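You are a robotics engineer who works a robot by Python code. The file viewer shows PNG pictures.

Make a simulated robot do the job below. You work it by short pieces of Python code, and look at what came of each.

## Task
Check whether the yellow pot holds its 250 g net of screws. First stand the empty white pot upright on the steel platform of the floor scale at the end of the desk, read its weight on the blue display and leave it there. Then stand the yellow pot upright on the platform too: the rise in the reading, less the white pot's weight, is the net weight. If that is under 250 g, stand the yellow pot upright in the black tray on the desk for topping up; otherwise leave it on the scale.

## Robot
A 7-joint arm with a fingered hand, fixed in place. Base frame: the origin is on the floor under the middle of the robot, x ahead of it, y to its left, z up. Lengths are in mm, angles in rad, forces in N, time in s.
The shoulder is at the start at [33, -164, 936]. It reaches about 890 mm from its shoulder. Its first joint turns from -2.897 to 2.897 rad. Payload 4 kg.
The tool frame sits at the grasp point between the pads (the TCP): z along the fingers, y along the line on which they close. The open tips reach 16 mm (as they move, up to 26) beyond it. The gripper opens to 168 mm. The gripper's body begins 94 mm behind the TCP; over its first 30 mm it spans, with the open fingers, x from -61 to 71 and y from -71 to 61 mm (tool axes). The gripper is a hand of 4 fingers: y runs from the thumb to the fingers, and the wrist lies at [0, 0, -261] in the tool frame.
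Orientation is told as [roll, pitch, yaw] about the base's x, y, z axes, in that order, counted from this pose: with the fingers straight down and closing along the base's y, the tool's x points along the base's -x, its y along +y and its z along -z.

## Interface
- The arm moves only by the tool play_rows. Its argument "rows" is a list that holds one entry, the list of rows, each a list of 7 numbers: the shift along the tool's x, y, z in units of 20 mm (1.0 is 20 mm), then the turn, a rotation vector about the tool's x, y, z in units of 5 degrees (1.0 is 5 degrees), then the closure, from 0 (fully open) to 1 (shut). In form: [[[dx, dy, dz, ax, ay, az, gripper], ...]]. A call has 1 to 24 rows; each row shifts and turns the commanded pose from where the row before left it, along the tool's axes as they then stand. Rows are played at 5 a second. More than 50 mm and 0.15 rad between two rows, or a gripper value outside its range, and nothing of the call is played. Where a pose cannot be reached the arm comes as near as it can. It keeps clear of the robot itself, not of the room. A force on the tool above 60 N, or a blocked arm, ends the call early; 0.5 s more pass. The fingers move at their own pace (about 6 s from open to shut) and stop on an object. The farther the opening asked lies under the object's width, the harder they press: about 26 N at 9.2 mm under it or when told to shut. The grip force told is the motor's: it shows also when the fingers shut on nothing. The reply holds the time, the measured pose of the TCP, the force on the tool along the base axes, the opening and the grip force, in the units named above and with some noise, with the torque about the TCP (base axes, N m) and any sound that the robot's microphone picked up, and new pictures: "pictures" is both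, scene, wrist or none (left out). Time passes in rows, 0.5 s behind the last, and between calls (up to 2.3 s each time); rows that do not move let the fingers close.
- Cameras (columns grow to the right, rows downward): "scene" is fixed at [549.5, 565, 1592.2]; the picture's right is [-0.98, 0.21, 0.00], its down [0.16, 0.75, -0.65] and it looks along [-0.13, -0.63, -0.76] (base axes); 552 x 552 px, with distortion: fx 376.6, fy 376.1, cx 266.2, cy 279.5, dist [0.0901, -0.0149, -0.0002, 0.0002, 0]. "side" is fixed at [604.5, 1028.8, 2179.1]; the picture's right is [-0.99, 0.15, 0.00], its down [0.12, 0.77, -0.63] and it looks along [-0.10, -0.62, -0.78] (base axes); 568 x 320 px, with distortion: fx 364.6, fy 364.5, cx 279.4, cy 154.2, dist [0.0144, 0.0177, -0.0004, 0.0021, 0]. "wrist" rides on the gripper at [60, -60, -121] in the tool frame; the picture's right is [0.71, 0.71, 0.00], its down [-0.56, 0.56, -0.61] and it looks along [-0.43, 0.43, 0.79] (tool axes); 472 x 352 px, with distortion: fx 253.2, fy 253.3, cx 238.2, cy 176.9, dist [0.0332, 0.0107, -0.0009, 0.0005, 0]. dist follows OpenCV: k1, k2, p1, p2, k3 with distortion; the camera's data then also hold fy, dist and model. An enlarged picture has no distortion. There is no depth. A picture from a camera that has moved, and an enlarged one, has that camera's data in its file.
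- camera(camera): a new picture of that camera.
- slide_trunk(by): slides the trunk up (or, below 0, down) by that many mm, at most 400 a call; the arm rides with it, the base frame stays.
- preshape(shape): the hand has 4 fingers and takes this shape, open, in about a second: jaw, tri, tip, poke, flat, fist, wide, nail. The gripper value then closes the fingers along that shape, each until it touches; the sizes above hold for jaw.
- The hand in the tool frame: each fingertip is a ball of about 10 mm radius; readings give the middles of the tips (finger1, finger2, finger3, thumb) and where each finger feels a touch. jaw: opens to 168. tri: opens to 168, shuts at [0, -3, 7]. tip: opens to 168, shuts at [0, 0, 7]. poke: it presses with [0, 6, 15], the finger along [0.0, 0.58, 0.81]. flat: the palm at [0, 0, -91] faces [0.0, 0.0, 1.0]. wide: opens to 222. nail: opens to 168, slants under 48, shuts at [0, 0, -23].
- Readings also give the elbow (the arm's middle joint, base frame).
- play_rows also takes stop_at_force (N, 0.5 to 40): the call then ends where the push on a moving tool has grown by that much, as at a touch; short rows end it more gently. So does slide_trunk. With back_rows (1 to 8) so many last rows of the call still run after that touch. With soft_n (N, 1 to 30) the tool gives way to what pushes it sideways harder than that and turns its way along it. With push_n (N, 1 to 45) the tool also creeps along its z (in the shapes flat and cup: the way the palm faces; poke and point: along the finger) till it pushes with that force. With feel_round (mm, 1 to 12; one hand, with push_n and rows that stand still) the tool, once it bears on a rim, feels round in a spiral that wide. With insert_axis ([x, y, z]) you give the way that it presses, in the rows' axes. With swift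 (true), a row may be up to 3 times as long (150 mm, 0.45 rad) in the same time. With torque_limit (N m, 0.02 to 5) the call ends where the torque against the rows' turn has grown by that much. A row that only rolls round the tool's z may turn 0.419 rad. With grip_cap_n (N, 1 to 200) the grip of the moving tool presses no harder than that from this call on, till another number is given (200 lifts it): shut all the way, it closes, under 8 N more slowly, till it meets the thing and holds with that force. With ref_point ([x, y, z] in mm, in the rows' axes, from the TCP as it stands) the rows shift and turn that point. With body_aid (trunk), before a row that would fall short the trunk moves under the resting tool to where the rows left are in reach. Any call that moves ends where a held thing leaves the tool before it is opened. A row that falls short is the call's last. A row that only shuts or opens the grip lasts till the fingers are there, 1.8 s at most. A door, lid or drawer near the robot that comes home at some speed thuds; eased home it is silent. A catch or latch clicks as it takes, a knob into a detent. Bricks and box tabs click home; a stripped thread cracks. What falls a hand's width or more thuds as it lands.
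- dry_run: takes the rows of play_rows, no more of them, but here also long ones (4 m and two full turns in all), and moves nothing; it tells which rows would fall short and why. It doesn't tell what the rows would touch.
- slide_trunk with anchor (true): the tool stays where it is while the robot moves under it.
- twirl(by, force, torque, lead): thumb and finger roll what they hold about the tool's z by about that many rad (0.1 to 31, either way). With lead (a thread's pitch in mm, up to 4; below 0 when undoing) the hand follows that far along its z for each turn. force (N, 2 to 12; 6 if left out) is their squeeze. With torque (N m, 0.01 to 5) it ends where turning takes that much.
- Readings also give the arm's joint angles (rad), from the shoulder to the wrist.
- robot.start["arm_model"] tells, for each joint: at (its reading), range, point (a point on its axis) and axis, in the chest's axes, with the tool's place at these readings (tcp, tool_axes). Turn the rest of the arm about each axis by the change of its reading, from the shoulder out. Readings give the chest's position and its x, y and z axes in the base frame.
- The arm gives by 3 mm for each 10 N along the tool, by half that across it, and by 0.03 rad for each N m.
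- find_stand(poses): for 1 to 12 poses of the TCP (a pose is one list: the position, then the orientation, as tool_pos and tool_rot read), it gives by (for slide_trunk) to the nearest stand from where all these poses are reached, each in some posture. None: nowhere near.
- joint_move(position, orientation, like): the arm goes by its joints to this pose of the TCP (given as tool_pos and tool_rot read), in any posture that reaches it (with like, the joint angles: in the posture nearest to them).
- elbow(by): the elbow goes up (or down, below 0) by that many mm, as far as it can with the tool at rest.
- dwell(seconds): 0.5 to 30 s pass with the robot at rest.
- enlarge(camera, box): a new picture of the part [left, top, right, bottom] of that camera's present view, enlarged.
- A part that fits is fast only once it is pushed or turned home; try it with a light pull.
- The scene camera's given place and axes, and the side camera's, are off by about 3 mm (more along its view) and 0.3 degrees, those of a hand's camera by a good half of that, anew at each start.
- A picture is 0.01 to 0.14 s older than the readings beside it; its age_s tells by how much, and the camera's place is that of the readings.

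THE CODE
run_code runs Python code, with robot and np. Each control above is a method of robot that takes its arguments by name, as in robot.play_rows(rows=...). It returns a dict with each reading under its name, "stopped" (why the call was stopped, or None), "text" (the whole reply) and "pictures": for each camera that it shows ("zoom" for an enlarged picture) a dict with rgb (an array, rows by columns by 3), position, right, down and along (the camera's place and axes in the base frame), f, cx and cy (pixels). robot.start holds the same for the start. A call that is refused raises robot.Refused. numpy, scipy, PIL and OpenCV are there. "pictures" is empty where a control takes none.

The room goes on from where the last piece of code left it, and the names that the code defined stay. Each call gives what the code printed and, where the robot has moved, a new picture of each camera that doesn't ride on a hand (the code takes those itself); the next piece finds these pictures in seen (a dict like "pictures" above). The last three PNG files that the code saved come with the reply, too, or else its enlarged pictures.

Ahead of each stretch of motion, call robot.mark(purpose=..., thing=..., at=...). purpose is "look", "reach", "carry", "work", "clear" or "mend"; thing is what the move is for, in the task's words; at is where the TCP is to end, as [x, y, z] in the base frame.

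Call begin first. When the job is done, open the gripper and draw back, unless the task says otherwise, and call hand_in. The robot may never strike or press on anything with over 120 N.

Request:
begin()

```text
The code runs in /workdir/runs/start0.
clock: 0.0
tool_pos: [86.5, -449.1, 1053.7]
tool_rot: [0.0, 0.0, -0.001]
ft_force: [0.7, -0.1, 0.9]
wrist_torque: [0.0, 0.01, 0.0]
opening: 167.7
gripper_force: 0.0
shape: jaw
fingertips: [[93.4, -0.5, 7.2], [0.0, 93.2, 7.7], [-93.3, -0.1, 7.1], [0.5, -93.1, 7.3]]
joint angles: [1.737, -0.155, -0.045, 1.616, -0.859, 1.571, -2.293]
elbow: [34.4, -189.5, 1281.2]
trunk travel left (down, up): [-500.0, 90.0]
chest position: [-0.4, -0.6, 1016.4]
chest axes: [[1.0, 0.0004, 0.0001], [-0.0004, 1.0, 0.0001], [-0.0001, -0.0001, 1.0]]
at 0 s; pictures: scene, side
```

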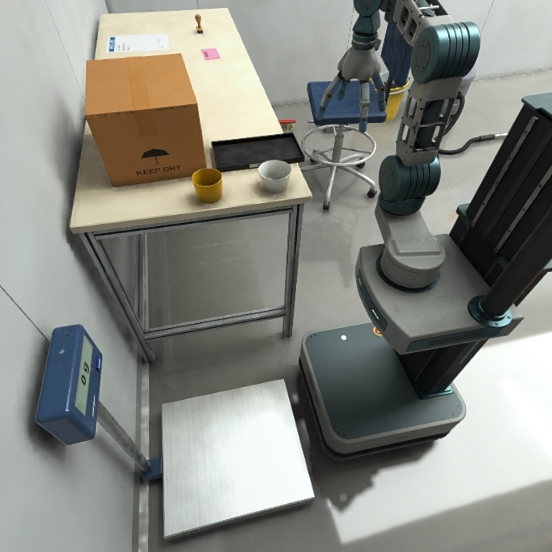

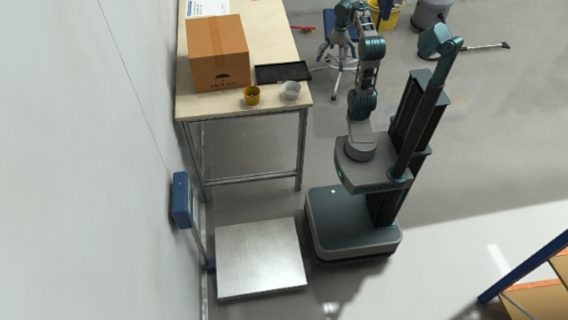

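```python
import json
print(robot.start.keys())
print(robot.start['arm_model'])
for k,v in robot.start['pictures'].items():
    print(k,{a:(b if a!='rgb' else b.shape) for a,b in v.items()})
from PIL import Image
Z={}
def zoom(cam,box,name):
    r=robot.enlarge(camera=cam,box=box)
    p=r['pictures']['zoom']
    Z[name]=p
    Image.fromarray(p['rgb']).save(name+'.png')
    print(name,{a:(b if a!='rgb' else b.shape) for a,b in p.items()})
    return p
zoom('scene',[180,110,320,250],'s_pots')
zoom('side',[235,50,320,120],'d_pots')
zoom('scene',[20,310,160,450],'s_disp')
```

```text
dict_keys(['stopped', 'text', 'clock', 'tool_pos', 'tool_rot', 'ft_force', 'wrist_torque', 'opening', 'gripper_force', 'shape', 'fingertips', 'joint angles', 'elbow', 'trunk travel left (down, up)', 'chest position', 'chest axes', 'pictures', 'arm_model'])
{'at': [1.73678, -0.15481, -0.04503, 1.61583, -0.85923, 1.5708, -2.29389], 'range': [[-2.86234, 2.86234], [-2.35619, 2.35619], [-1.46608, 2.05949], [0.03491, 2.56563], [-1.46608, 1.46608], [-2.00713, 2.00713], [-3.00197, 3.00197]], 'point': [[60.0, 0.1, -159.7], [32.6, -163.6, -79.7], [32.6, -163.6, 0.1], [32.4, -187.7, 263.7], [30.0, -399.2, 299.7], [86.1, -448.8, 299.7], [86.1, -448.8, 229.7]], 'axis': [[-0.0001, -0.0001, -1.0], [-0.0001, -0.0001, -1.0], [0.9999, -0.0113, -0.0001], [0.9999, -0.0113, -0.0001], [-0.0001, -0.0001, -1.0], [0.6615, 0.7499, -0.0001], [0.0, -0.0001, -1.0]], 'slides': [False, False, False, False, False, False, False], 'tcp': [86.1, -448.8, 38.9], 'tool_axes': [[-1.0, -0.0002, 0.0], [-0.0002, 1.0, -0.0001], [0.0, -0.0001, -1.0]]}
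scene {'position': array([ 549.5,  565. , 1592.2]), 'right': array([-0.978 ,  0.2086,  0.    ]), 'down': array([ 0.1593,  0.7466, -0.6459]), 'along': array([-0.1347, -0.6317, -0.7634]), 'f': 376.6, 'cx': 266.2, 'cy': 279.5, 'fy': 376.1, 'dist': array([ 0.0901, -0.0149, -0.0002,  0.0002,  0.    ]), 'model': 'radial', 'age_s': 0.043, 'rgb': (552, 552, 3)}
wrist {'position': array([  26.5, -510.2, 1175.6]), 'right': array([-0.7063,  0.7079, -0.0014]), 'down': array([0.5574, 0.5576, 0.6152]), 'along': array([ 0.4362,  0.4337, -0.7884]), 'f': 253.2, 'cx': 238.2, 'cy': 176.9, 'fy': 253.3, 'dist': array([ 0.0332,  0.0107, -0.0009,  0.0005,  0.    ]), 'model': 'radial', 'age_s': 0.043, 'rgb': (352, 472, 3)}
side {'position': array([ 604.5, 1028.8, 2179.1]), 'right': array([-0.9884,  0.1519,  0.    ]), 'down': array([ 0.1183,  0.7694, -0.6277]), 'along': array([-0.0954, -0.6204, -0.7784]), 'f': 364.6, 'cx': 279.4, 'cy': 154.2, 'fy': 364.5, 'dist': array([ 0.0144,  0.0177, -0.0004,  0.0021,  0.    ]), 'model': 'radial', 'age_s': 0.046, 'rgb': (320, 568, 3)}
s_pots {'position': array([ 549.5,  565. , 1592.2]), 'right': array([-0.978 ,  0.2086,  0.    ]), 'down': array([ 0.1593,  0.7466, -0.6459]), 'along': array([-0.1347, -0.6317, -0.7634]), 'f': 1491.2, 'cx': 339.4, 'cy': 664.4, 'age_s': 0.043, 'rgb': (552, 552, 3)}
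d_pots {'position': array([ 604.5, 1028.8, 2179.1]), 'right': array([-0.9884,  0.1519,  0.    ]), 'down': array([ 0.1183,  0.7694, -0.6277]), 'along': array([-0.0954, -0.6204, -0.7784]), 'f': 1663.9, 'cx': 292.6, 'cy': 475.0, 'age_s': 0.046, 'rgb': (319, 568, 3)}
s_disp {'position': array([ 549.5,  565. , 1592.2]), 'right': array([-0.978 ,  0.2086,  0.    ]), 'down': array([ 0.1593,  0.7466, -0.6459]), 'along': array([-0.1347, -0.6317, -0.7634]), 'f': 1513.9, 'cx': 963.3, 'cy': -118.9, 'age_s': 0.043, 'rgb': (552, 552, 3)}
at 0 s; pictures: s_pots.png, d_pots.png, s_disp.png
```

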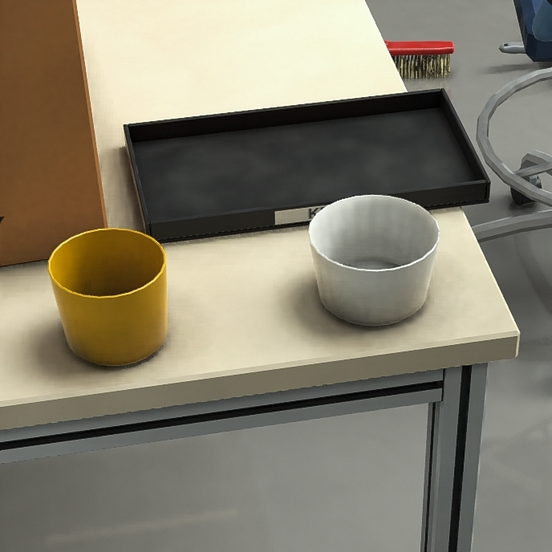

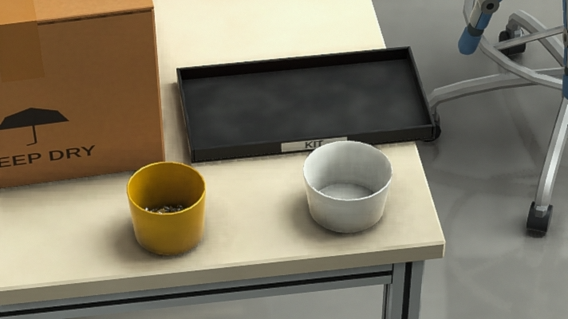

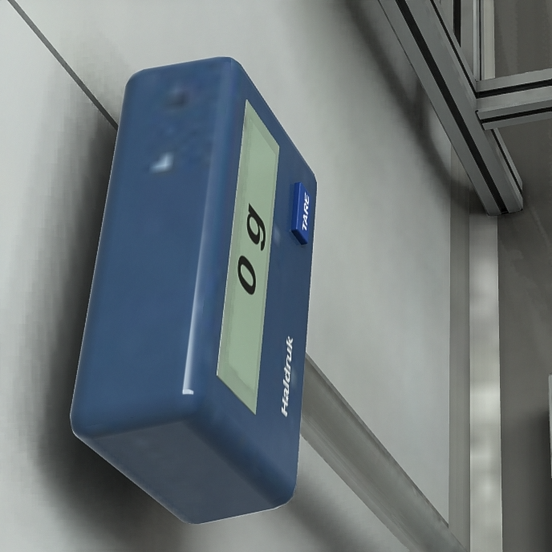

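```python
r=robot.camera(camera='wrist'); W0=r['pictures']['wrist']
Image.fromarray(W0['rgb']).resize((944,704),Image.LANCZOS).save('w0.png')
zoom('scene',[140,360,330,550],'s_plat')
zoom('side',[180,200,360,310],'d_plat')
```

```text
s_plat {'position': array([ 549.5,  565. , 1592.2]), 'right': array([-0.978 ,  0.2086,  0.    ]), 'down': array([ 0.1593,  0.7466, -0.6459]), 'along': array([-0.1347, -0.6317, -0.7634]), 'f': 1106.2, 'cx': 365.7, 'cy': -223.5, 'age_s': 0.043, 'rgb': (552, 552, 3)}
d_plat {'position': array([ 604.5, 1028.8, 2179.1]), 'right': array([-0.9884,  0.1519,  0.    ]), 'down': array([ 0.1183,  0.7694, -0.6277]), 'along': array([-0.0954, -0.6204, -0.7784]), 'f': 1060.9, 'cx': 311.6, 'cy': -133.2, 'age_s': 0.046, 'rgb': (319, 568, 3)}
at 0 s; pictures: w0.png, s_plat.png, d_plat.png
```

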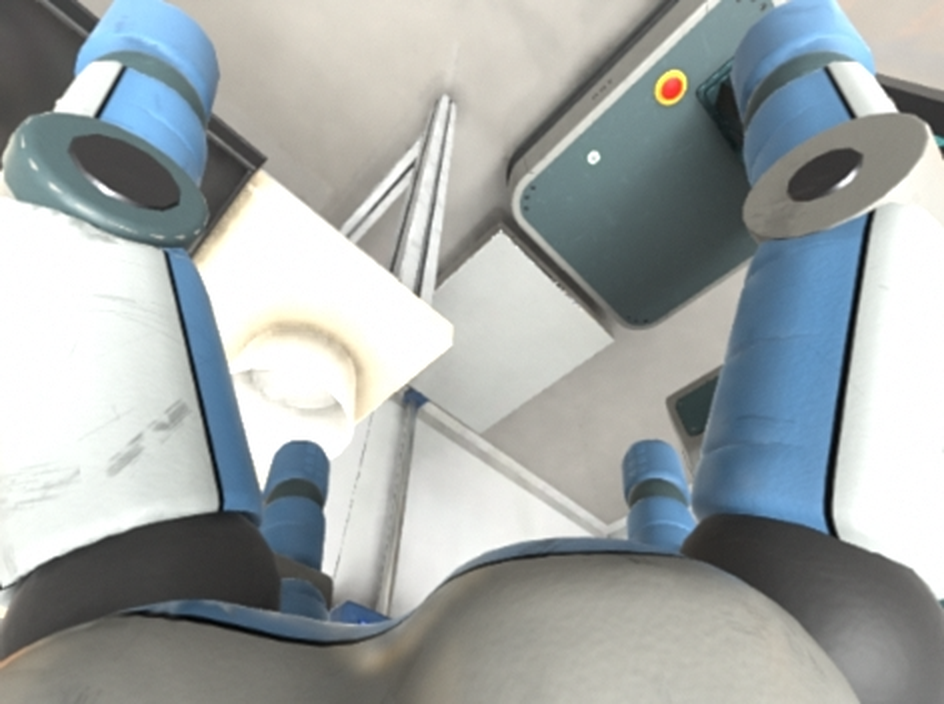

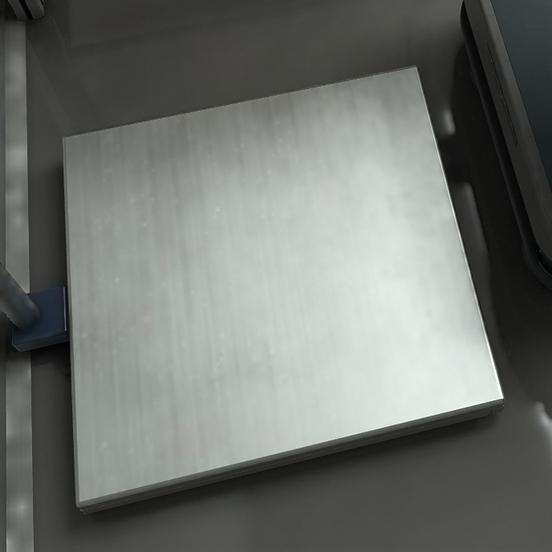

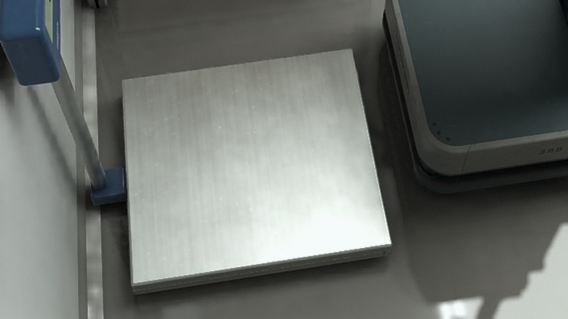

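```python
import cv2
def ray(p,u,v):
    if 'dist' in p and p['dist'] is not None:
        K=np.array([[p['f'],0,p['cx']],[0,p.get('fy',p['f']),p['cy']],[0,0,1.]])
        x,y=cv2.undistortPoints(np.array([[[u,v]]],float),K,np.array(p['dist'],float))[0,0]
    else:
        x,y=(u-p['cx'])/p['f'],(v-p['cy'])/p['f']
    d=x*np.array(p['right'])+y*np.array(p['down'])+np.array(p['along'])
    return np.array(p['position'],float),d/np.linalg.norm(d)
def proj(p,P):
    P=np.atleast_2d(P)-p['position']
    c=np.stack([P@p['right'],P@p['down'],P@p['along']],1)
    if 'dist' in p:
        K=np.array([[p['f'],0,p['cx']],[0,p.get('fy',p['f']),p['cy']],[0,0,1.]])
        return cv2.projectPoints(c,np.zeros(3),np.zeros(3),K,np.array(p['dist'],float))[0][:,0]
    return c[:,:2]/c[:,2:]*p['f']+[p['cx'],p['cy']]
def tri(*obs):
    A=np.zeros((3,3));b=np.zeros(3);R=[]
    for p,u,v in obs:
        o,d=ray(p,u,v);M=np.eye(3)-np.outer(d,d);A+=M;b+=M@o;R.append((o,M))
    X=np.linalg.solve(A,b)
    return X.round(1),[round(float(np.linalg.norm(M@(X-o))),1) for o,M in R]
def onz(p,u,v,z):
    o,d=ray(p,u,v);return (o+d*(z-o[2])/d[2]).round(1)
print('desk corner',tri((Z['s_pots'],519,331),(Z['d_pots'],445,242),(W0,453/2,325/2)))
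print('desk corner',tri((Z['s_pots'],519,331),(Z['d_pots'],445,242)))
print('tray corner',tri((Z['s_pots'],489,181),(Z['d_pots'],434,125),(W0,267/2,158/2)))
print('plat A',tri((Z['s_plat'],416,67),(Z['d_plat'],351,49),(W0,501/2,229/2)))
print('plat B',tri((Z['s_plat'],503,399),(Z['d_plat'],390,244),(W0,613/2,341/2)))
print('plat C',tri((Z['s_plat'],77,502),(Z['d_plat'],132,285)))
print('plat D',tri((Z['s_plat'],63,137),(Z['d_plat'],122,80)))
zoom('wrist',[90,130,240,250],'w_pot')
zoom('scene',[245,145,305,205],'s_w')
zoom('side',[265,75,315,105],'d_w')
```

```text
desk corner (array([ 206.1, -361. ,  842.9]), [7.1, 7.5, 2.7])
desk corner (array([ 235.2, -276.4,  918.1]), [0.9, 0.9])
tray corner (array([ 184.2, -532.6,  871.6]), [6.6, 7.0, 5.2])
plat A (array([ 334. , -122.3,   76.7]), [8.5, 7.3, 2.5])
plat B (array([336.2, 320.2,  83. ]), [10.2, 6.8, 6.0])
plat C (array([855. , 299.2,  -7.6]), [2.4, 2.4])
plat D (array([ 864.5, -193.5,  -64.8]), [0.7, 0.7])
w_pot {'position': array([  26.5, -510.2, 1175.6]), 'right': array([-0.7063,  0.7079, -0.0014]), 'down': array([0.5574, 0.5576, 0.6152]), 'along': array([ 0.4362,  0.4337, -0.7884]), 'f': 741.8, 'cx': 447.9, 'cy': 137.0, 'age_s': 0.043, 'rgb': (351, 472, 3)}
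s_w {'position': array([ 549.5,  565. , 1592.2]), 'right': array([-0.978 ,  0.2086,  0.    ]), 'down': array([ 0.1593,  0.7466, -0.6459]), 'along': array([-0.1347, -0.6317, -0.7634]), 'f': 3477.4, 'cx': 195.0, 'cy': 1233.4, 'age_s': 0.043, 'rgb': (552, 552, 3)}
d_w {'position': array([ 604.5, 1028.8, 2179.1]), 'right': array([-0.9884,  0.1519,  0.    ]), 'down': array([ 0.1183,  0.7694, -0.6277]), 'along': array([-0.0954, -0.6204, -0.7784]), 'f': 3876.2, 'cx': 171.7, 'cy': 841.4, 'age_s': 0.046, 'rgb': (319, 568, 3)}
at 0 s; pictures: w_pot.png, s_w.png, d_w.png
```

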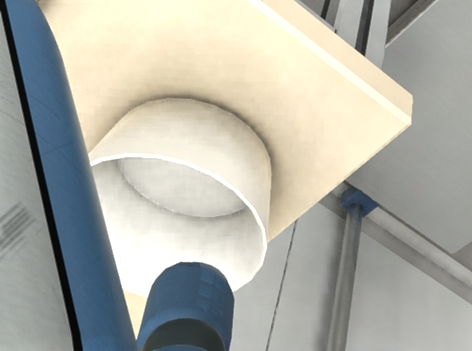

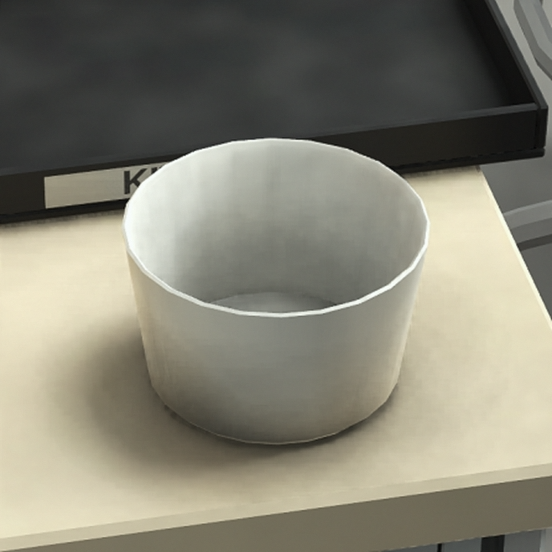

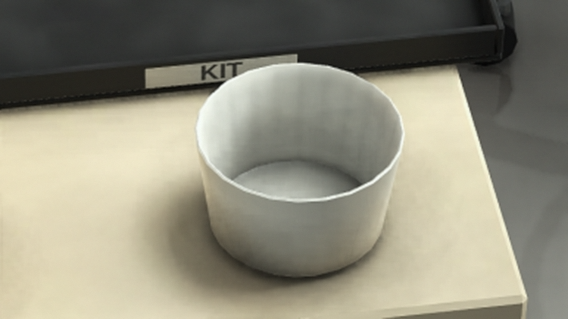

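```python
zoom('scene',[178,155,238,215],'s_y')
zoom('side',[227,80,277,110],'d_y')
zoom('scene',[310,45,400,135],'s_h')
zoom('side',[305,25,385,75],'d_h')
a=np.vstack([Z['d_y']['rgb'],Z['d_h']['rgb']]);Image.fromarray(a).save('dd.png')
Image.fromarray(Z['s_y']['rgb']).save('s_y.png');Image.fromarray(Z['s_h']['rgb']).save('s_h.png')
```

```text
s_y {'position': array([ 549.5,  565. , 1592.2]), 'right': array([-0.978 ,  0.2086,  0.    ]), 'down': array([ 0.1593,  0.7466, -0.6459]), 'along': array([-0.1347, -0.6317, -0.7634]), 'f': 3486.8, 'cx': 810.8, 'cy': 1144.1, 'age_s': 0.043, 'rgb': (552, 552, 3)}
d_y {'position': array([ 604.5, 1028.8, 2179.1]), 'right': array([-0.9884,  0.1519,  0.    ]), 'down': array([ 0.1183,  0.7694, -0.6277]), 'along': array([-0.0954, -0.6204, -0.7784]), 'f': 3887.0, 'cx': 576.4, 'cy': 790.6, 'age_s': 0.046, 'rgb': (319, 568, 3)}
s_h {'position': array([ 549.5,  565. , 1592.2]), 'right': array([-0.978 ,  0.2086,  0.    ]), 'down': array([ 0.1593,  0.7466, -0.6459]), 'along': array([-0.1347, -0.6317, -0.7634]), 'f': 2352.0, 'cx': -265.0, 'cy': 1427.8, 'age_s': 0.043, 'rgb': (552, 552, 3)}
d_h {'position': array([ 604.5, 1028.8, 2179.1]), 'right': array([-0.9884,  0.1519,  0.    ]), 'down': array([ 0.1183,  0.7694, -0.6277]), 'along': array([-0.0954, -0.6204, -0.7784]), 'f': 2328.3, 'cx': -132.9, 'cy': 822.9, 'age_s': 0.046, 'rgb': (319, 568, 3)}
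at 0 s; pictures: dd.png, s_y.png, s_h.png
```

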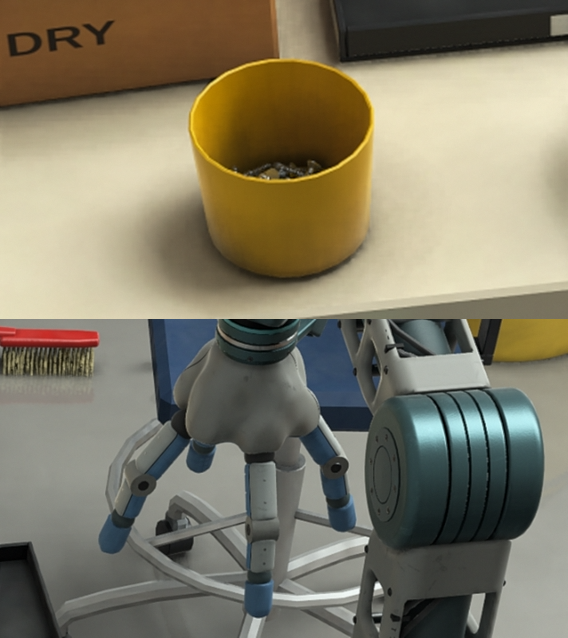

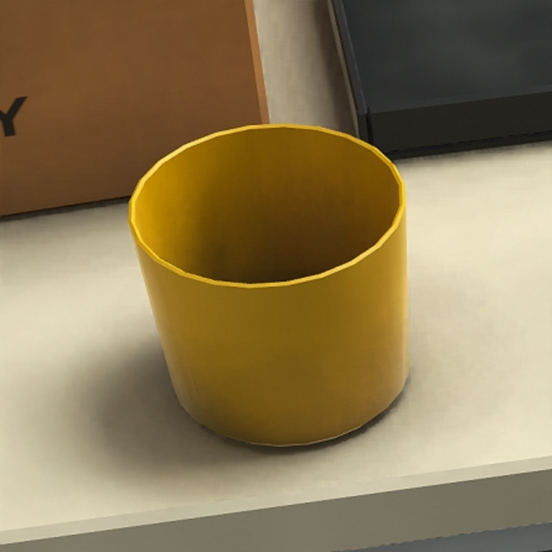

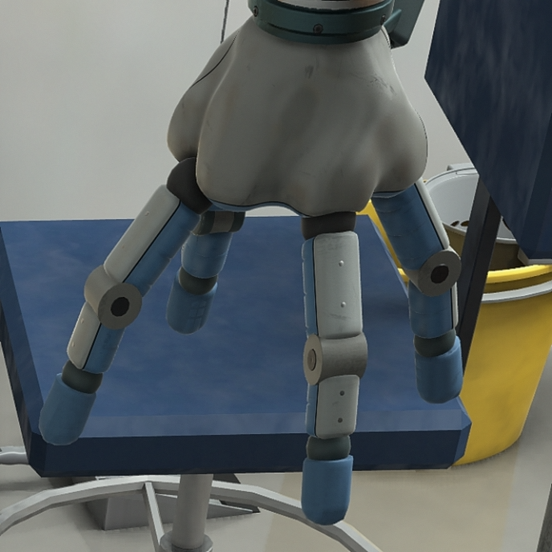

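```python
from scipy.spatial.transform import Rotation as Rot
from scipy.optimize import least_squares
R0=np.diag([-1.,1,-1])
def Rtool(rpy): return Rot.from_euler('xyz',rpy).as_matrix()@R0
st=robot.start
tips=np.array(st['tool_pos'])+np.array(st['fingertips'])@Rtool(st['tool_rot']).T
print(tips)
print(proj(Z['s_h'],tips));print(proj(Z['d_h'],tips)+[0,319]);print(proj(W0,tips)*2)
camof=lambda n:{'s':0,'d':1,'w':2}[n[0]]
Z['w0']=W0
def adj(p,c):
    q=dict(p);Rr=Rot.from_rotvec(np.radians(c[3:6])).as_matrix()
    q['position']=p['position']+c[:3]
    for k in('right','down','along'):q[k]=Rr@p[k]
    return q
known=[('s_h',0,439,381),('s_h',1,326,500),('s_h',2,62,422),('s_h',3,186,314),
       ('d_h',0,342,518-319),('d_h',1,258,603-319),('d_h',2,112,540-319),('d_h',3,199,460-319)]
pts={'desk':[('s_pots',519,331),('d_pots',445,242),('w_pot',411,122),('d_w',524,298)],
     'tray':[('s_pots',489,181),('d_pots',434,125),('w0',133.2,78.8),('s_w',547,106)],
     'A':[('s_plat',416,67),('d_plat',351,49),('w0',250.2,114.2)],
     'B':[('s_plat',503,399),('d_plat',390,244),('w0',306.2,170.2)],
     'C':[('s_plat',77,502),('d_plat',132,285)],
     'D':[('s_plat',63,137),('d_plat',122,80)]}
circ={'wr':[('s_w',[(123,222),(137,186),(186,153),(272,138),(340,147),(406,181),(430,228),(414,268),(362,301),(280,317),(203,306),(142,272)]),
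            ('d_w',[(195,130),(208,99),(248,72),(299,63),(350,71),(392,102),(405,135),(392,168),(352,194),(301,202),(249,193),(208,163)]),
            ('w_pot',[(92,161),(125,153),(170,159),(210,176),(244,200),(264,230),(266,255),(252,279)])],
      'wb':[('s_w',[(163,401),(198,427),(240,441),(275,444),(320,438),(365,419),(391,395)]),
            ('d_w',[(220,242),(255,268),(300,277),(345,268),(376,243)]),
            ('w_pot',[(130,109),(150,100),(175,97),(205,102),(235,114),(260,137)])],
      'yr':[('s_y',[(129,211),(142,175),(190,141),(268,124),(330,130),(385,156),(406,197),(393,233),(330,274),(250,288),(185,277),(143,249)]),
            ('d_y',[(189,120),(201,90),(240,65),(282,58),(330,66),(362,88),(375,120),(363,150),(325,174),(275,182),(230,173),(198,148)])],
      'yb':[('s_y',[(185,407),(215,431),(250,443),(285,446),(330,439),(370,420),(398,393)]),
            ('d_y',[(215,248),(245,270),(285,278),(325,271),(358,250)])]}
pn=list(pts)
x0=np.r_[np.zeros(18),[206,-361,843,184,-532,871,334,-122,80,336,320,80,800,300,80,800,-150,80],[300,-420,910,48,42],[500,-420,920,42,38]]
def res(x):
    C=x[:18].reshape(3,6);P=x[18:36].reshape(6,3);w=x[36:41];y=x[41:46]
    cam=lambda n:adj(Z[n],C[camof(n)])
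    r=[]
    for i in range(3):
        s=1 if i<2 else .6
        r+=list(C[i,:3]/(3*s))+list(C[i,3:]/(.25*s))
    def rd(n,u,v,X):
        o,d=ray(cam(n),u,v);return (X-o)-d*((X-o)@d)
    for n,i,u,v in known:r+=list(rd(n,u,v,tips[i])/1.5)
    for k,X in zip(pn,P):
        for n,u,v in pts[k]:r+=list(rd(n,u,v,X)/(1.2 if k in('desk','tray') else 3))
    r+=list((P[3:,2]-P[2,2])/.5)
    zd=P[0,2]
    for k,(c,z,rad) in {'wr':(w[:2],w[2],w[3]),'wb':(w[:2],zd,w[4]),'yr':(y[:2],y[2],y[3]),'yb':(y[:2],zd,y[4])}.items():
        for n,L in circ[k]:
            cm=cam(n)
            for u,v in L:
                o,d=ray(cm,u,v);X=o+d*(z-o[2])/d[2];r.append((np.linalg.norm(X[:2]-c)-rad)/1.)
    return np.array(r)
s=least_squares(res,x0);x=s.x
np.set_printoptions(suppress=True,precision=2,linewidth=150)
sd=np.sqrt(np.diag(np.linalg.inv(s.jac.T@s.jac)))
print(s.cost,len(s.fun));print(x[:18].reshape(3,6));print(x[18:36].reshape(6,3));print(x[36:41],x[41:46]);print(sd[18:])
CAL=x[:18].reshape(3,6)
cs=lambda n:adj(Z[n],CAL[camof(n)])
```

```text
[[  -6.9004533  -449.50659977 1046.5       ]
 [  86.59319998 -355.9000466  1046.        ]
 [ 179.79985335 -449.29329993 1046.6       ]
 [  85.90690027 -542.19945345 1046.4       ]]
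[[425.67475725 402.59403706]
 [312.71314939 522.30615293]
 [ 53.65651138 442.49823206]
 [178.91038376 334.24386122]]
[[343.21175132 516.52895245]
 [259.24566772 601.71090411]
 [114.29293121 538.49135129]
 [201.77067222 458.88125964]]
[[782.6914345   58.90504553]
 [651.03194856 457.54251625]
 [306.90020337 458.26694252]
 [182.65117088  60.47438459]]
45.34163297588756 185
[[ 2.27 -0.25 -1.11  0.28 -0.29 -0.03]
 [ 1.36 -1.38  0.41 -0.02  0.01 -0.11]
 [ 0.34  1.53 -2.5  -0.01  0.06  0.25]]
[[ 213.06 -349.38  850.94]
 [ 185.66 -532.32  867.23]
 [ 336.07 -120.59   72.52]
 [ 337.67  322.35   72.57]
 [ 847.52  321.34   72.52]
 [ 847.51 -121.89   72.52]]
[ 316.2  -420.71  909.82   51.68   42.17] [ 526.09 -413.17  918.31   44.98   39.51]
[1.05 1.72 1.49 1.02 2.   1.73 2.66 3.03 5.18 2.97 2.7  5.18 3.66 3.33 5.2  3.36 4.07 5.2  0.76 1.6  1.33 0.21 0.55 0.85 2.31 1.65 0.23 0.9 ]
at 0 s; pictures: none, as the robot has not moved
```

```python
c=cs('s_pots')
for uv in [(489,181),(444,89),(124,125),(148,222)]: print('tray',onz(c,*uv,867))
S0=adj(robot.start['pictures']['scene'],CAL[0]);D0=adj(robot.start['pictures']['side'],CAL[1])
print('box base',onz(S0,112,186,851),onz(c,0,265,851),onz(cs('d_pots'),0,186,851),onz(cs('d_pots'),164,165,851))
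for z in (1050,1080,1100,1120):
    print(z,'box top',onz(S0,197,103,z),onz(S0,86,117,z),onz(S0,182,53,z),onz(S0,86,61,z))
print('desk corners',onz(S0,69,227,851),onz(S0,228,8,851))
print('legs',onz(S0,288,337,0),onz(S0,152,362,0))
print('disp',tri((S0,53,329),(D0,174,173)),tri((S0,36,420),(D0,171,212)))
print('base corners',tri((S0,303,338),(D0,306,192),(adj(W0,CAL[2]),258,92)))
for yaw in (0,0.785,-0.785,1.57):
  for P in ([316,-421,885],[526,-413,890],[450,0,105],[450,180,105],[450,100,105]):
    try:
        r=robot.find_stand(poses=[P+[0,0,yaw]]);print(yaw,P,r['text'])
    except Exception as e: print(e)
```

```text
tray [ 186.8 -534.8  867. ]
tray [ 186. -692.  867.]
tray [ 485.6 -693.8  867. ]
tray [ 483.9 -537.1  867. ]
box base [ 821.5 -522.3  851. ] [ 611.2 -526.1  851. ] [ 717.7 -523.4  851. ] [ 520.3 -531.1  851. ]
1050 box top [ 517.3 -593.7 1050. ] [ 828.  -565.5 1050. ] [ 531.9 -966.3 1050. ] [ 852.5 -948.3 1050. ]
1080 box top [ 519.2 -529.4 1080. ] [ 812.7 -502.8 1080. ] [ 533.  -881.4 1080. ] [ 835.8 -864.5 1080. ]
1100 box top [ 520.5 -486.6 1100. ] [ 802.5 -461.  1100. ] [ 533.7 -824.8 1100. ] [ 824.7 -808.5 1100. ]
1120 box top [ 521.8 -443.8 1120. ] [ 792.3 -419.2 1120. ] [ 534.5 -768.2 1120. ] [ 813.6 -752.6 1120. ]
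desk corners [ 930.4 -349.2  851. ] [  209.8 -2119.9   851. ]
legs [ 252.5 -357.3    0. ] [ 898.6 -363.4    0. ]
disp (array([926.3,   0.5, 850.2]), [1.2, 1.2]) (array([935.7, 196.3, 834.5]), [2.7, 2.7])
base corners (array([ 228.1, -216.7,  199.9]), [6.0, 10.7, 13.3])
0 [316, -421, 885] by: 0.0
0 [526, -413, 890] by: 0.0
0 [450, 0, 105] by: -400.0
0 [450, 180, 105] by: -400.0
0 [450, 100, 105] by: -400.0
0.785 [316, -421, 885] by: 0.0
0.785 [526, -413, 890] by: 0.0
0.785 [450, 0, 105] by: -400.0
0.785 [450, 180, 105] by: -400.0
0.785 [450, 100, 105] by: -400.0
-0.785 [316, -421, 885] by: 0.0
-0.785 [526, -413, 890] by: 0.0
-0.785 [450, 0, 105] by: -400.0
-0.785 [450, 180, 105] by: -400.0
-0.785 [450, 100, 105] by: -400.0
1.57 [316, -421, 885] by: 0.0
1.57 [526, -413, 890] by: 0.0
1.57 [450, 0, 105] by: -400.0
1.57 [450, 180, 105] by: -400.0
1.57 [450, 100, 105] by: -400.0
at 0 s; pictures: scene, side
```

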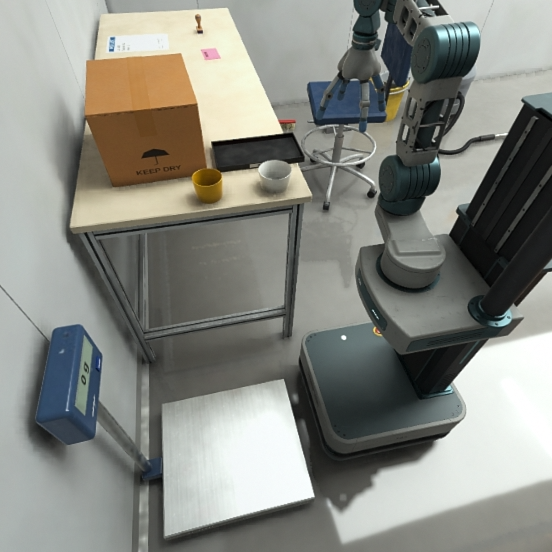

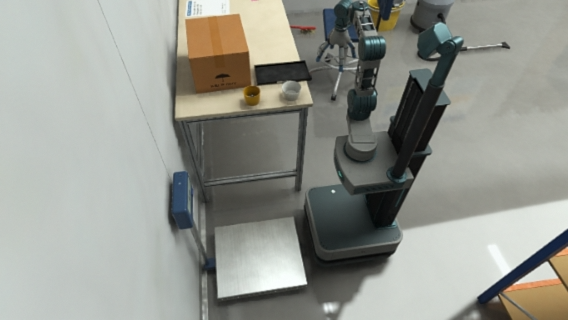

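```python
AM=robot.start['arm_model']
qa=np.array(AM['at']);JP=np.array(AM['point']);JA=np.array(AM['axis']);JA/=np.linalg.norm(JA,axis=1)[:,None];RG=np.array(AM['range'])
def fk(q,ch=1016.4):
    R=np.eye(3);t=np.zeros(3);P=[]
    for i in range(7):
        P.append(R@JP[i]+t)
        Ri=Rot.from_rotvec(JA[i]*(q[i]-qa[i])).as_matrix()
        t=t+R@(JP[i]-Ri@JP[i]);R=R@Ri
    o=np.array([-.4,-.6,ch])
    return R@np.array(AM['tcp'])+t+o,R@np.array(AM['tool_axes']).T,np.array(P)+o
def ik(P,Rm,q0,ch=1016.4,w=1.):
    def f(q):
        p,R,_=fk(q,ch);return np.r_[p-P,300*Rot.from_matrix(R@Rm.T).as_rotvec(),w*(q-q0)]
    s=least_squares(f,np.clip(q0,RG[:,0]+1e-3,RG[:,1]-1e-3),bounds=(RG[:,0],RG[:,1]));return s.x,np.linalg.norm(s.fun[:6])
def mkrows(p0,R0_,poses):
    rows=[];p=np.array(p0,float);R=R0_
    for P,Rn,g in poses:
        d=R.T@(np.array(P)-p)/20;a=np.degrees(Rot.from_matrix(R.T@Rn).as_rotvec())/5
        rows.append([float(v) for v in (*d,*a,g)]);p=np.array(P,float);R=Rn
    return rows
def bez(ctrl,n,ease=True):
    from math import comb
    C=np.array(ctrl,float);m=len(C)-1;t=np.linspace(0,1,600)
    B=sum(comb(m,i)*((1-t)**(m-i)*t**i)[:,None]*C[i] for i in range(m+1))
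    L=np.r_[0,np.cumsum(np.linalg.norm(np.diff(B,axis=0),axis=1))]
    u=np.arange(1,n+1)/n
    s=(1-np.cos(np.pi*u))/2*.8+.2*u if ease else u
    return np.stack([np.interp(s*L[-1],L,B[:,k]) for k in range(3)],1),s
q0=np.array(st['joint angles'])
for P,ch in (([316,-421,990],1016),([316,-421,895],1016),([526,-413,900],1016),([335,-614,905],1016),([540,180,900],1016),([540,180,560],1016),([540,180,117],616),([540,10,120],616)):
    q,e=ik(np.array(P),Rtool([0,0,0]),np.r_[1.2,-.6,.3,1.6,0,1.3,-2.],ch);print(P,q,round(e,2))
p0=np.array(st['tool_pos'])
for yaw in (0,-0.785,0.785):
    Ps,s_=bez([p0,[250,-428,1050],[316,-421,1030],[316,-421,965]],12)
    poses=[(P,Rtool([0,0,yaw*k]),0.1*k) for P,k in zip(Ps,s_)]+[([316,-421,z],Rtool([0,0,yaw]),.1) for z in(945,925,905,895)]
    r=robot.dry_run(rows=[mkrows(p0,Rtool(st['tool_rot']),poses)]);print(yaw,r)
```

```text
[316, -421, 990] [ 1.44 -0.62  0.09  1.68 -0.    1.37 -2.4 ] 0.0
[316, -421, 895] [ 1.47 -0.66  0.19  1.9  -0.    1.05 -2.39] 0.0
[526, -413, 900] [ 1.08 -0.48  0.64  1.21 -0.    1.29 -2.17] 0.01
[335, -614, 905] [ 1.33 -0.24  0.85  0.83 -0.    1.46 -2.66] 0.02
[540, 180, 900] [ 0.41 -1.06  0.4   1.59  0.    1.15 -0.93] 0.01
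[540, 180, 560] [ 0.44 -1.09  1.25  1.45  0.    0.44 -0.92] 0.01
[540, 180, 117] [ 0.4  -1.04  1.39  1.35  0.    0.4  -0.93] 0.01
[540, 10, 120] [ 0.73 -1.06  1.32  1.54 -0.    0.28 -1.24] 0.01
0 {'stopped': None, 'text': 'every row is in reach\nfingertips at the last pose, as now bent (base frame): [[223.0, -421.0, 889.0], [316.0, -328.0, 889.0], [409.0, -420.0, 889.0], [316.0, -514.0, 889.0]]', 'every row is in reach': '', 'fingertips at the last pose, as now bent (base frame)': [[223.0, -421.0, 889.0], [316.0, -328.0, 889.0], [409.0, -420.0, 889.0], [316.0, -514.0, 889.0]], 'pictures': {}}
-0.785 {'stopped': None, 'text': 'every row is in reach\nfingertips at the last pose, as now bent (base frame): [[250.0, -355.0, 889.0], [381.0, -355.0, 889.0], [381.0, -486.0, 889.0], [250.0, -486.0, 889.0]]', 'every row is in reach': '', 'fingertips at the last pose, as now bent (base frame)': [[250.0, -355.0, 889.0], [381.0, -355.0, 889.0], [381.0, -486.0, 889.0], [250.0, -486.0, 889.0]], 'pictures': {}}
0.785 {'stopped': None, 'text': "would fall short: row 15 (row 15: the arm would meet the robot's body; short by 10.0 mm and 0.0 rad; another posture of the arm reaches the last pose; with body_aid the robot looks for a place from which the rows are in reach)\nfingertips at the last pose, as now bent (base frame): [[250.0, -486.0, 889.0], [250.0, -355.0, 889.0], [381.0, -355.0, 889.0], [381.0, -486.0, 889.0]]", 'would fall short': "row 15 (row 15: the arm would meet the robot's body; short by 10.0 mm and 0.0 rad; another posture of the arm reaches the last pose; with body_aid the robot looks for a place from which the rows are in reach)", 'fingertips at the last pose, as now bent (base frame)': [[250.0, -486.0, 889.0], [250.0, -355.0, 889.0], [381.0, -355.0, 889.0], [381.0, -486.0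, 889.0]], 'pictures': {}}
at 0 s; pictures: scene, side
```

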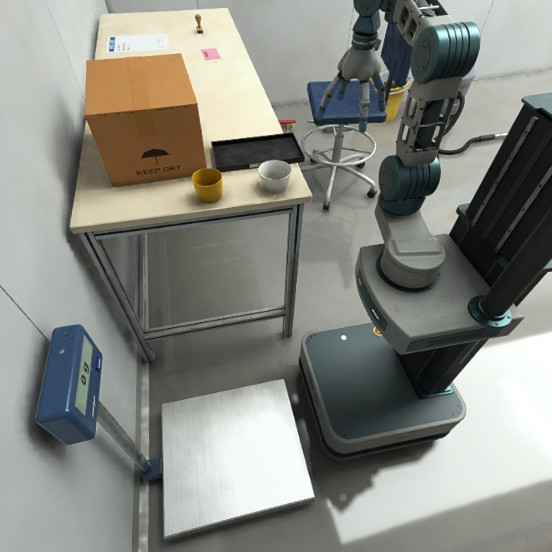

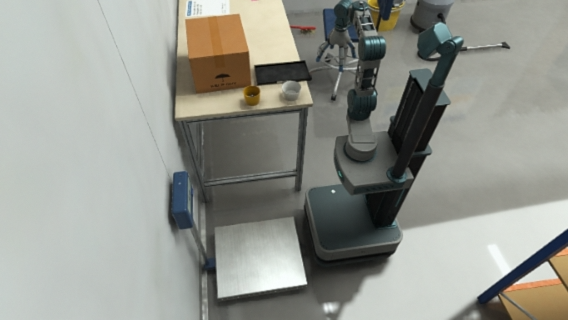

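```python
Rz=Rtool([0,0,0])
Ps,s_=bez([p0,[250,-428,1050],[316,-421,1030],[316,-421,965]],10)
for tgt in ([540,185],[500,185],[590,190]):
    poses=[(P,Rz,0.1*k) for P,k in zip(Ps,s_)]+[([316,-421,895],Rz,.1),([316,-421,950],Rz,.1),([400,-200,950],Rz,.1),(tgt+[800],Rz,.1),(tgt+[510],Rz,.1)]
    r=robot.dry_run(rows=[mkrows(p0,Rtool(st['tool_rot']),poses)]);print(tgt,r['text'])
q1,e=ik(np.array([316,-421,975]),Rz,np.r_[1.5,-.6,.1,1.6,0,1.3,-2.3])
print(q1)
for t in np.linspace(0,1,8):
    p,R,J=fk(q0+(q1-q0)*t);print(p,R[:,2])
```

```text
[540, 185] every row is in reach
fingertips at the last pose, as now bent (base frame): [[446.0, 186.0, 504.0], [539.0, 279.0, 504.0], [632.0, 186.0, 504.0], [539.0, 93.0, 504.0]]
[500, 185] every row is in reach
fingertips at the last pose, as now bent (base frame): [[406.0, 185.0, 504.0], [499.0, 279.0, 504.0], [592.0, 186.0, 504.0], [499.0, 93.0, 504.0]]
[590, 190] every row is in reach
fingertips at the last pose, as now bent (base frame): [[496.0, 191.0, 504.0], [589.0, 284.0, 504.0], [682.0, 191.0, 504.0], [589.0, 98.0, 504.0]]
[ 1.48 -0.67  0.11  1.71 -0.    1.32 -2.38]
[  85.61 -449.34 1055.25] [-0.  0. -1.]
[ 123.6  -453.78 1045.01] [ 0.02  0.01 -1.  ]
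[ 160.56 -455.05 1034.25] [ 0.04  0.02 -1.  ]
[ 196.05 -453.3  1022.98] [ 0.04  0.03 -1.  ]
[ 229.69 -448.73 1011.26] [ 0.04  0.03 -1.  ]
[ 261.08 -441.6   999.21] [ 0.03  0.03 -1.  ]
[ 289.94 -432.23  987.04] [ 0.02  0.02 -1.  ]
[ 316. -421.  975.] [ 0.  0. -1.]
at 0 s; pictures: scene, side
```

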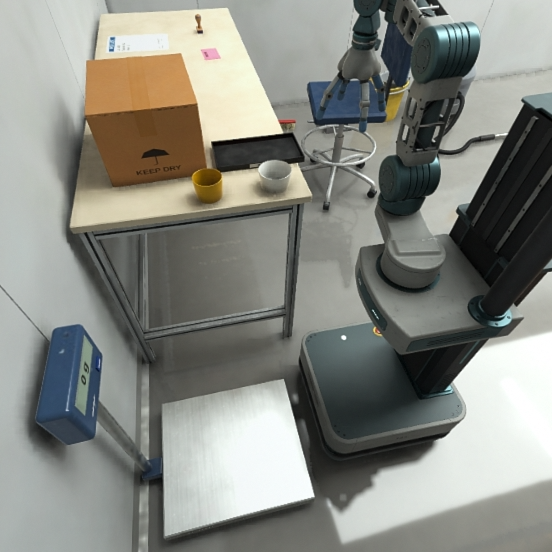

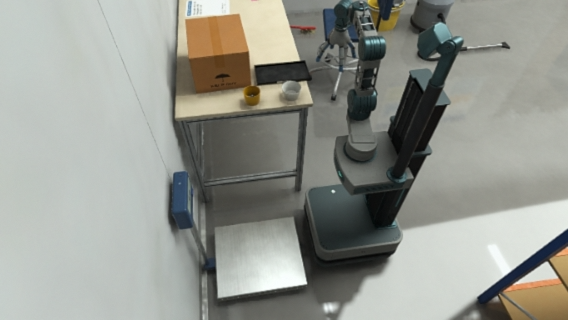

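```python
def show(r):
    print({k:v for k,v in r.items() if k not in('text','pictures','chest axes')})
robot.mark(purpose='reach',thing='white pot',at=[316,-421,895])
r=robot.joint_move(position=[316,-421,975],orientation=[0,0,0],like=[float(v) for v in q1]);show(r)
W1=robot.camera(camera='wrist')['pictures']['wrist']
def circle(c,z,rad,n=48):
    a=np.linspace(0,2*np.pi,n,endpoint=False);return np.c_[c[0]+rad*np.cos(a),c[1]+rad*np.sin(a),np.full(n,z)]
def overlay(p,sets,name,k=2):
    im=cv2.resize(p['rgb'],None,fx=k,fy=k,interpolation=cv2.INTER_CUBIC)
    for S in sets:
        for u,v in proj(p,S): cv2.circle(im,(int(round((u+.5)*k-.5)),int(round((v+.5)*k-.5))),1,(255,0,0),-1)
    Image.fromarray(im).save(name)
overlay(adj(W1,CAL[2]),[circle((316.2,-420.7),909.8,51.7),circle((316.2,-420.7),851,42.2)],'w1.png')
```

```text
{'stopped': None, 'clock': 1.6, 'tool_pos': [316.3, -421.7, 974.3], 'tool_rot': [0.0, 0.001, 0.004], 'ft_force': [0.2, 0.8, -0.1], 'wrist_torque': [-0.03, 0.0, 0.0], 'opening': 167.7, 'gripper_force': 0.1, 'shape': 'jaw', 'fingertips': [[93.4, -0.5, 7.2], [0.0, 93.2, 7.7], [-93.3, -0.1, 7.1], [0.5, -93.1, 7.3]], 'joint angles': [1.468, -0.649, 0.108, 1.714, 0.002, 1.319, -2.395], 'elbow': [120.7, -213.3, 1273.1], 'trunk travel left (down, up)': [-500.0, 90.0], 'chest position': [-0.3, -0.5, 1016.0]}
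at 2 s; pictures: scene, side, w1.png
```

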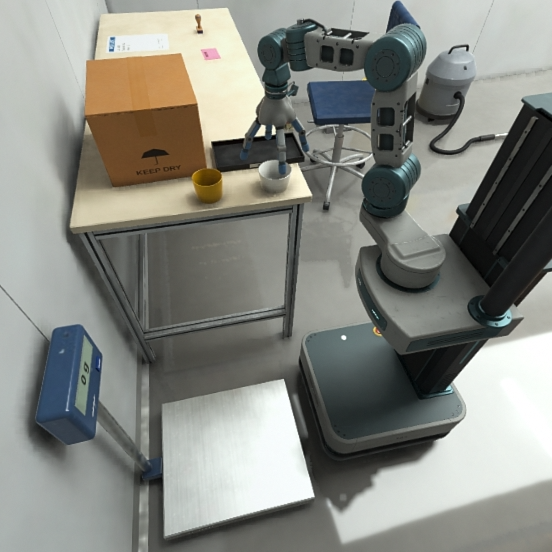

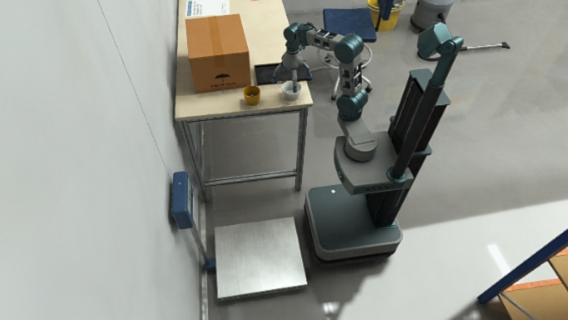

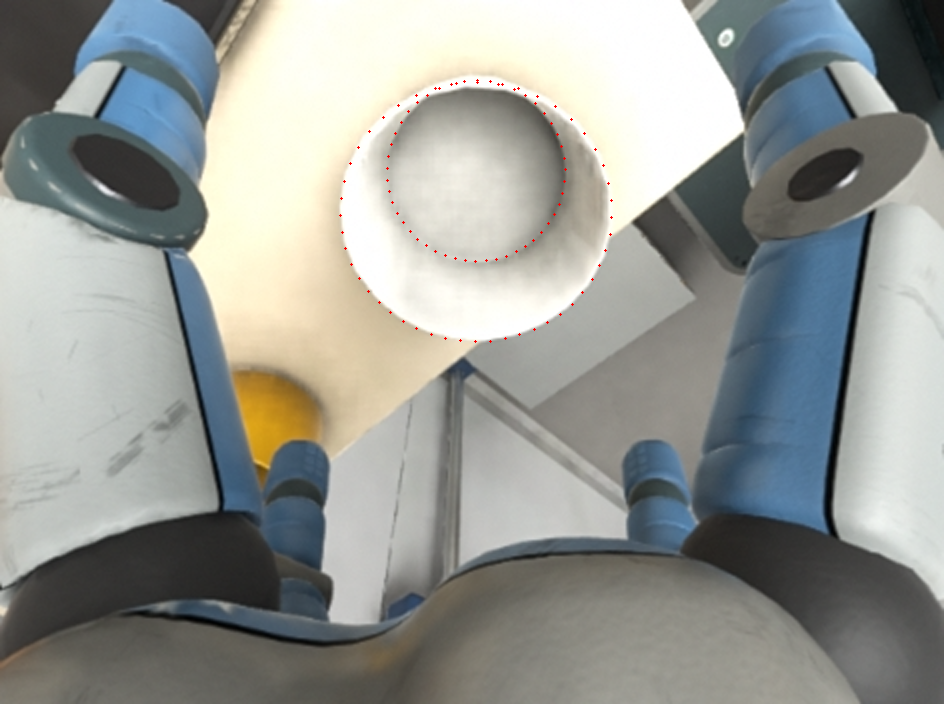

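```python
cur=np.array([316,-421,975.])
def play(poses,**kw):
    global cur,last
    rows=mkrows(cur,Rz,[(P,Rz,g) for P,g in poses])
    r=robot.play_rows(rows=[rows],**kw);last=r
    cur=np.array(poses[-1][0],float) if not r['stopped'] else np.array(r['tool_pos'])
    show(r);return r
G=np.array([315.7,-421.2,897])
Ps,s_=bez([cur,G],6)
robot.mark(purpose='reach',thing='white pot',at=G.tolist())
r=play([(P,.2*(i+1)/6) for i,P in enumerate(Ps)])
if not r['stopped'] and np.linalg.norm(r['ft_force'])<5:
    r=play([(G,1.),(G,1.)],grip_cap_n=12,pictures='wrist')
    Image.fromarray(r['pictures']['wrist']['rgb']).save('w2.png')
p=zoom('scene',[225,105,325,205],'s_g')
```

```text
{'stopped': None, 'clock': 3.3, 'tool_pos': [314.8, -420.6, 898.3], 'tool_rot': [-0.002, -0.004, 0.003], 'ft_force': [1.4, -1.2, 2.6], 'wrist_torque': [-0.08, -0.16, -0.01], 'opening': 138.7, 'gripper_force': 23.2, 'shape': 'jaw', 'fingertips': [[72.1, 0.7, 7.7], [-0.3, 71.8, 8.3], [-81.5, 0.2, 6.6], [0.6, -77.6, 7.2]], 'touch': [None, None, [-74.8, -2.5, -12.2], [-3.6, -72.9, -11.7]], 'joint angles': [1.487, -0.674, 0.18, 1.899, 0.0, 1.058, -2.388], 'elbow': [130.3, -226.4, 1267.1], "joints allow a turn about the tool's z of": [5.76, -0.698], 'trunk travel left (down, up)': [-500.0, 90.0], 'chest position': [-0.3, -0.5, 1016.0]}
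{'stopped': None, 'clock': 4.2, 'tool_pos': [314.5, -420.1, 898.1], 'tool_rot': [-0.002, -0.004, 0.003], 'ft_force': [0.1, 1.1, 2.8], 'mean force': [0.28, -0.35, 1.8], 'wrist_torque': [-0.01, -0.12, 0.03], 'opening': 115.9, 'gripper_force': 12.5, 'shape': 'jaw', 'fingertips': [[55.3, 0.6, 10.0], [-0.1, 55.4, 10.1], [-78.9, 0.6, 7.5], [0.1, -74.9, 6.0]], 'touch': [None, None, [-73.0, -3.0, -11.7], [-3.2, -69.7, -8.5]], 'joint angles': [1.489, -0.674, 0.178, 1.902, -0.003, 1.058, -2.386], 'elbow': [130.3, -226.4, 1267.1], "joints allow a turn about the tool's z of": [5.76, -0.698], 'trunk travel left (down, up)': [-500.0, 90.0], 'chest position': [-0.4, -0.5, 1016.0]}
s_g {'position': array([ 549.5,  565. , 1592.2]), 'right': array([-0.98,  0.21,  0.  ]), 'down': array([ 0.16,  0.75, -0.65]), 'along': array([-0.13, -0.63, -0.76]), 'f': 2089.8, 'cx': 227.3, 'cy': 957.6, 'age_s': 0.042, 'rgb': (552, 552, 3)}
at 4 s; pictures: scene, side, w2.png, s_g.png
```

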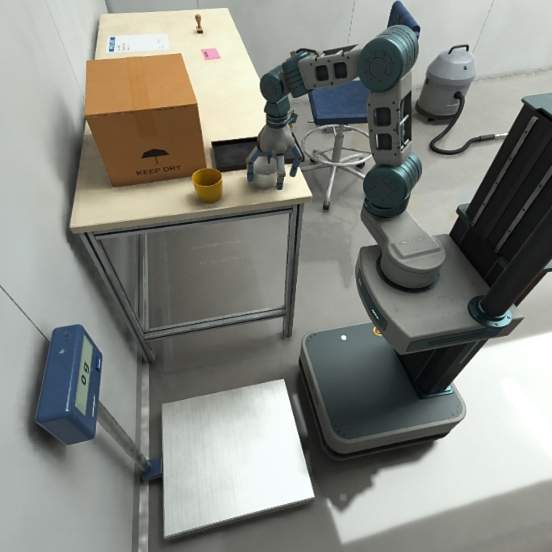

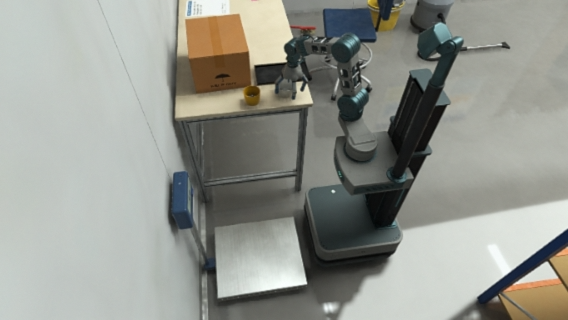

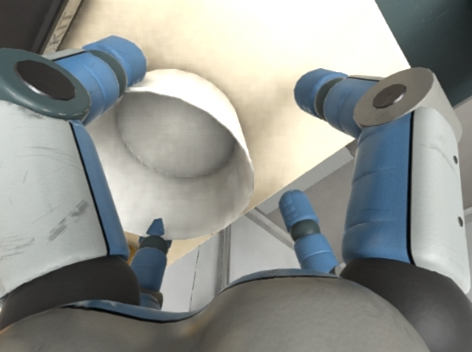

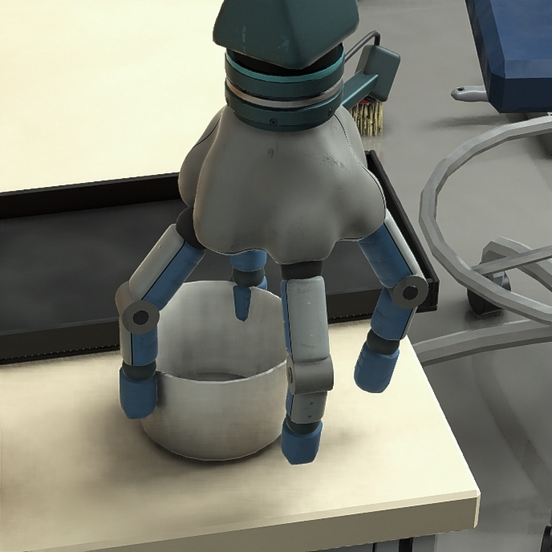

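```python
print(last['text'])
W2=robot.camera(camera='wrist')['pictures']['wrist'];Z['w2']=W2
old=[circle((316.2,-420.7),909.8,51.7),circle((316.2,-420.7),851,42.2)]
overlay(adj(W2,CAL[2]),old,'w2.png')
zoom('scene',[235,140,305,210],'s_g2');overlay(cs('s_g2'),old,'s_g2.png',k=2)
zoom('side',[265,70,320,105],'d_g2');overlay(cs('d_g2'),old,'d_g2.png',k=2)
```

```text
clock: 4.2
tool_pos: [314.5, -420.1, 898.1]
tool_rot: [-0.002, -0.004, 0.003]
ft_force: [0.1, 1.1, 2.8]
mean force: [0.28, -0.35, 1.8]
wrist_torque: [-0.01, -0.12, 0.03]
opening: 115.9
gripper_force: 12.5
shape: jaw
fingertips: [[55.3, 0.6, 10.0], [-0.1, 55.4, 10.1], [-78.9, 0.6, 7.5], [0.1, -74.9, 6.0]]
touch: [-, -, [-73.0, -3.0, -11.7], [-3.2, -69.7, -8.5]]
joint angles: [1.489, -0.674, 0.178, 1.902, -0.003, 1.058, -2.386]
elbow: [130.3, -226.4, 1267.1]
joints allow a turn about the tool's z of: [5.76, -0.698]
trunk travel left (down, up): [-500.0, 90.0]
chest position: [-0.4, -0.5, 1016.0]
chest axes: [[1.0, 0.0, 0.0001], [0.0, 1.0, -0.0001], [-0.0001, 0.0001, 1.0]]
s_g2 {'position': array([ 549.5,  565. , 1592.2]), 'right': array([-0.98,  0.21,  0.  ]), 'down': array([ 0.16,  0.75, -0.65]), 'along': array([-0.13, -0.63, -0.76]), 'f': 2980.7, 'cx': 246.0, 'cy': 1096.6, 'age_s': 0.042, 'rgb': (552, 552, 3)}
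d_g2 {'position': array([ 604.5, 1028.8, 2179.1]), 'right': array([-0.99,  0.15,  0.  ]), 'down': array([ 0.12,  0.77, -0.63]), 'along': array([-0.1 , -0.62, -0.78]), 'f': 3323.8, 'cx': 164.9, 'cy': 766.9, 'age_s': 0.046, 'rgb': (319, 568, 3)}
at 4 s; pictures: w2.png, s_g2.png, d_g2.png
```

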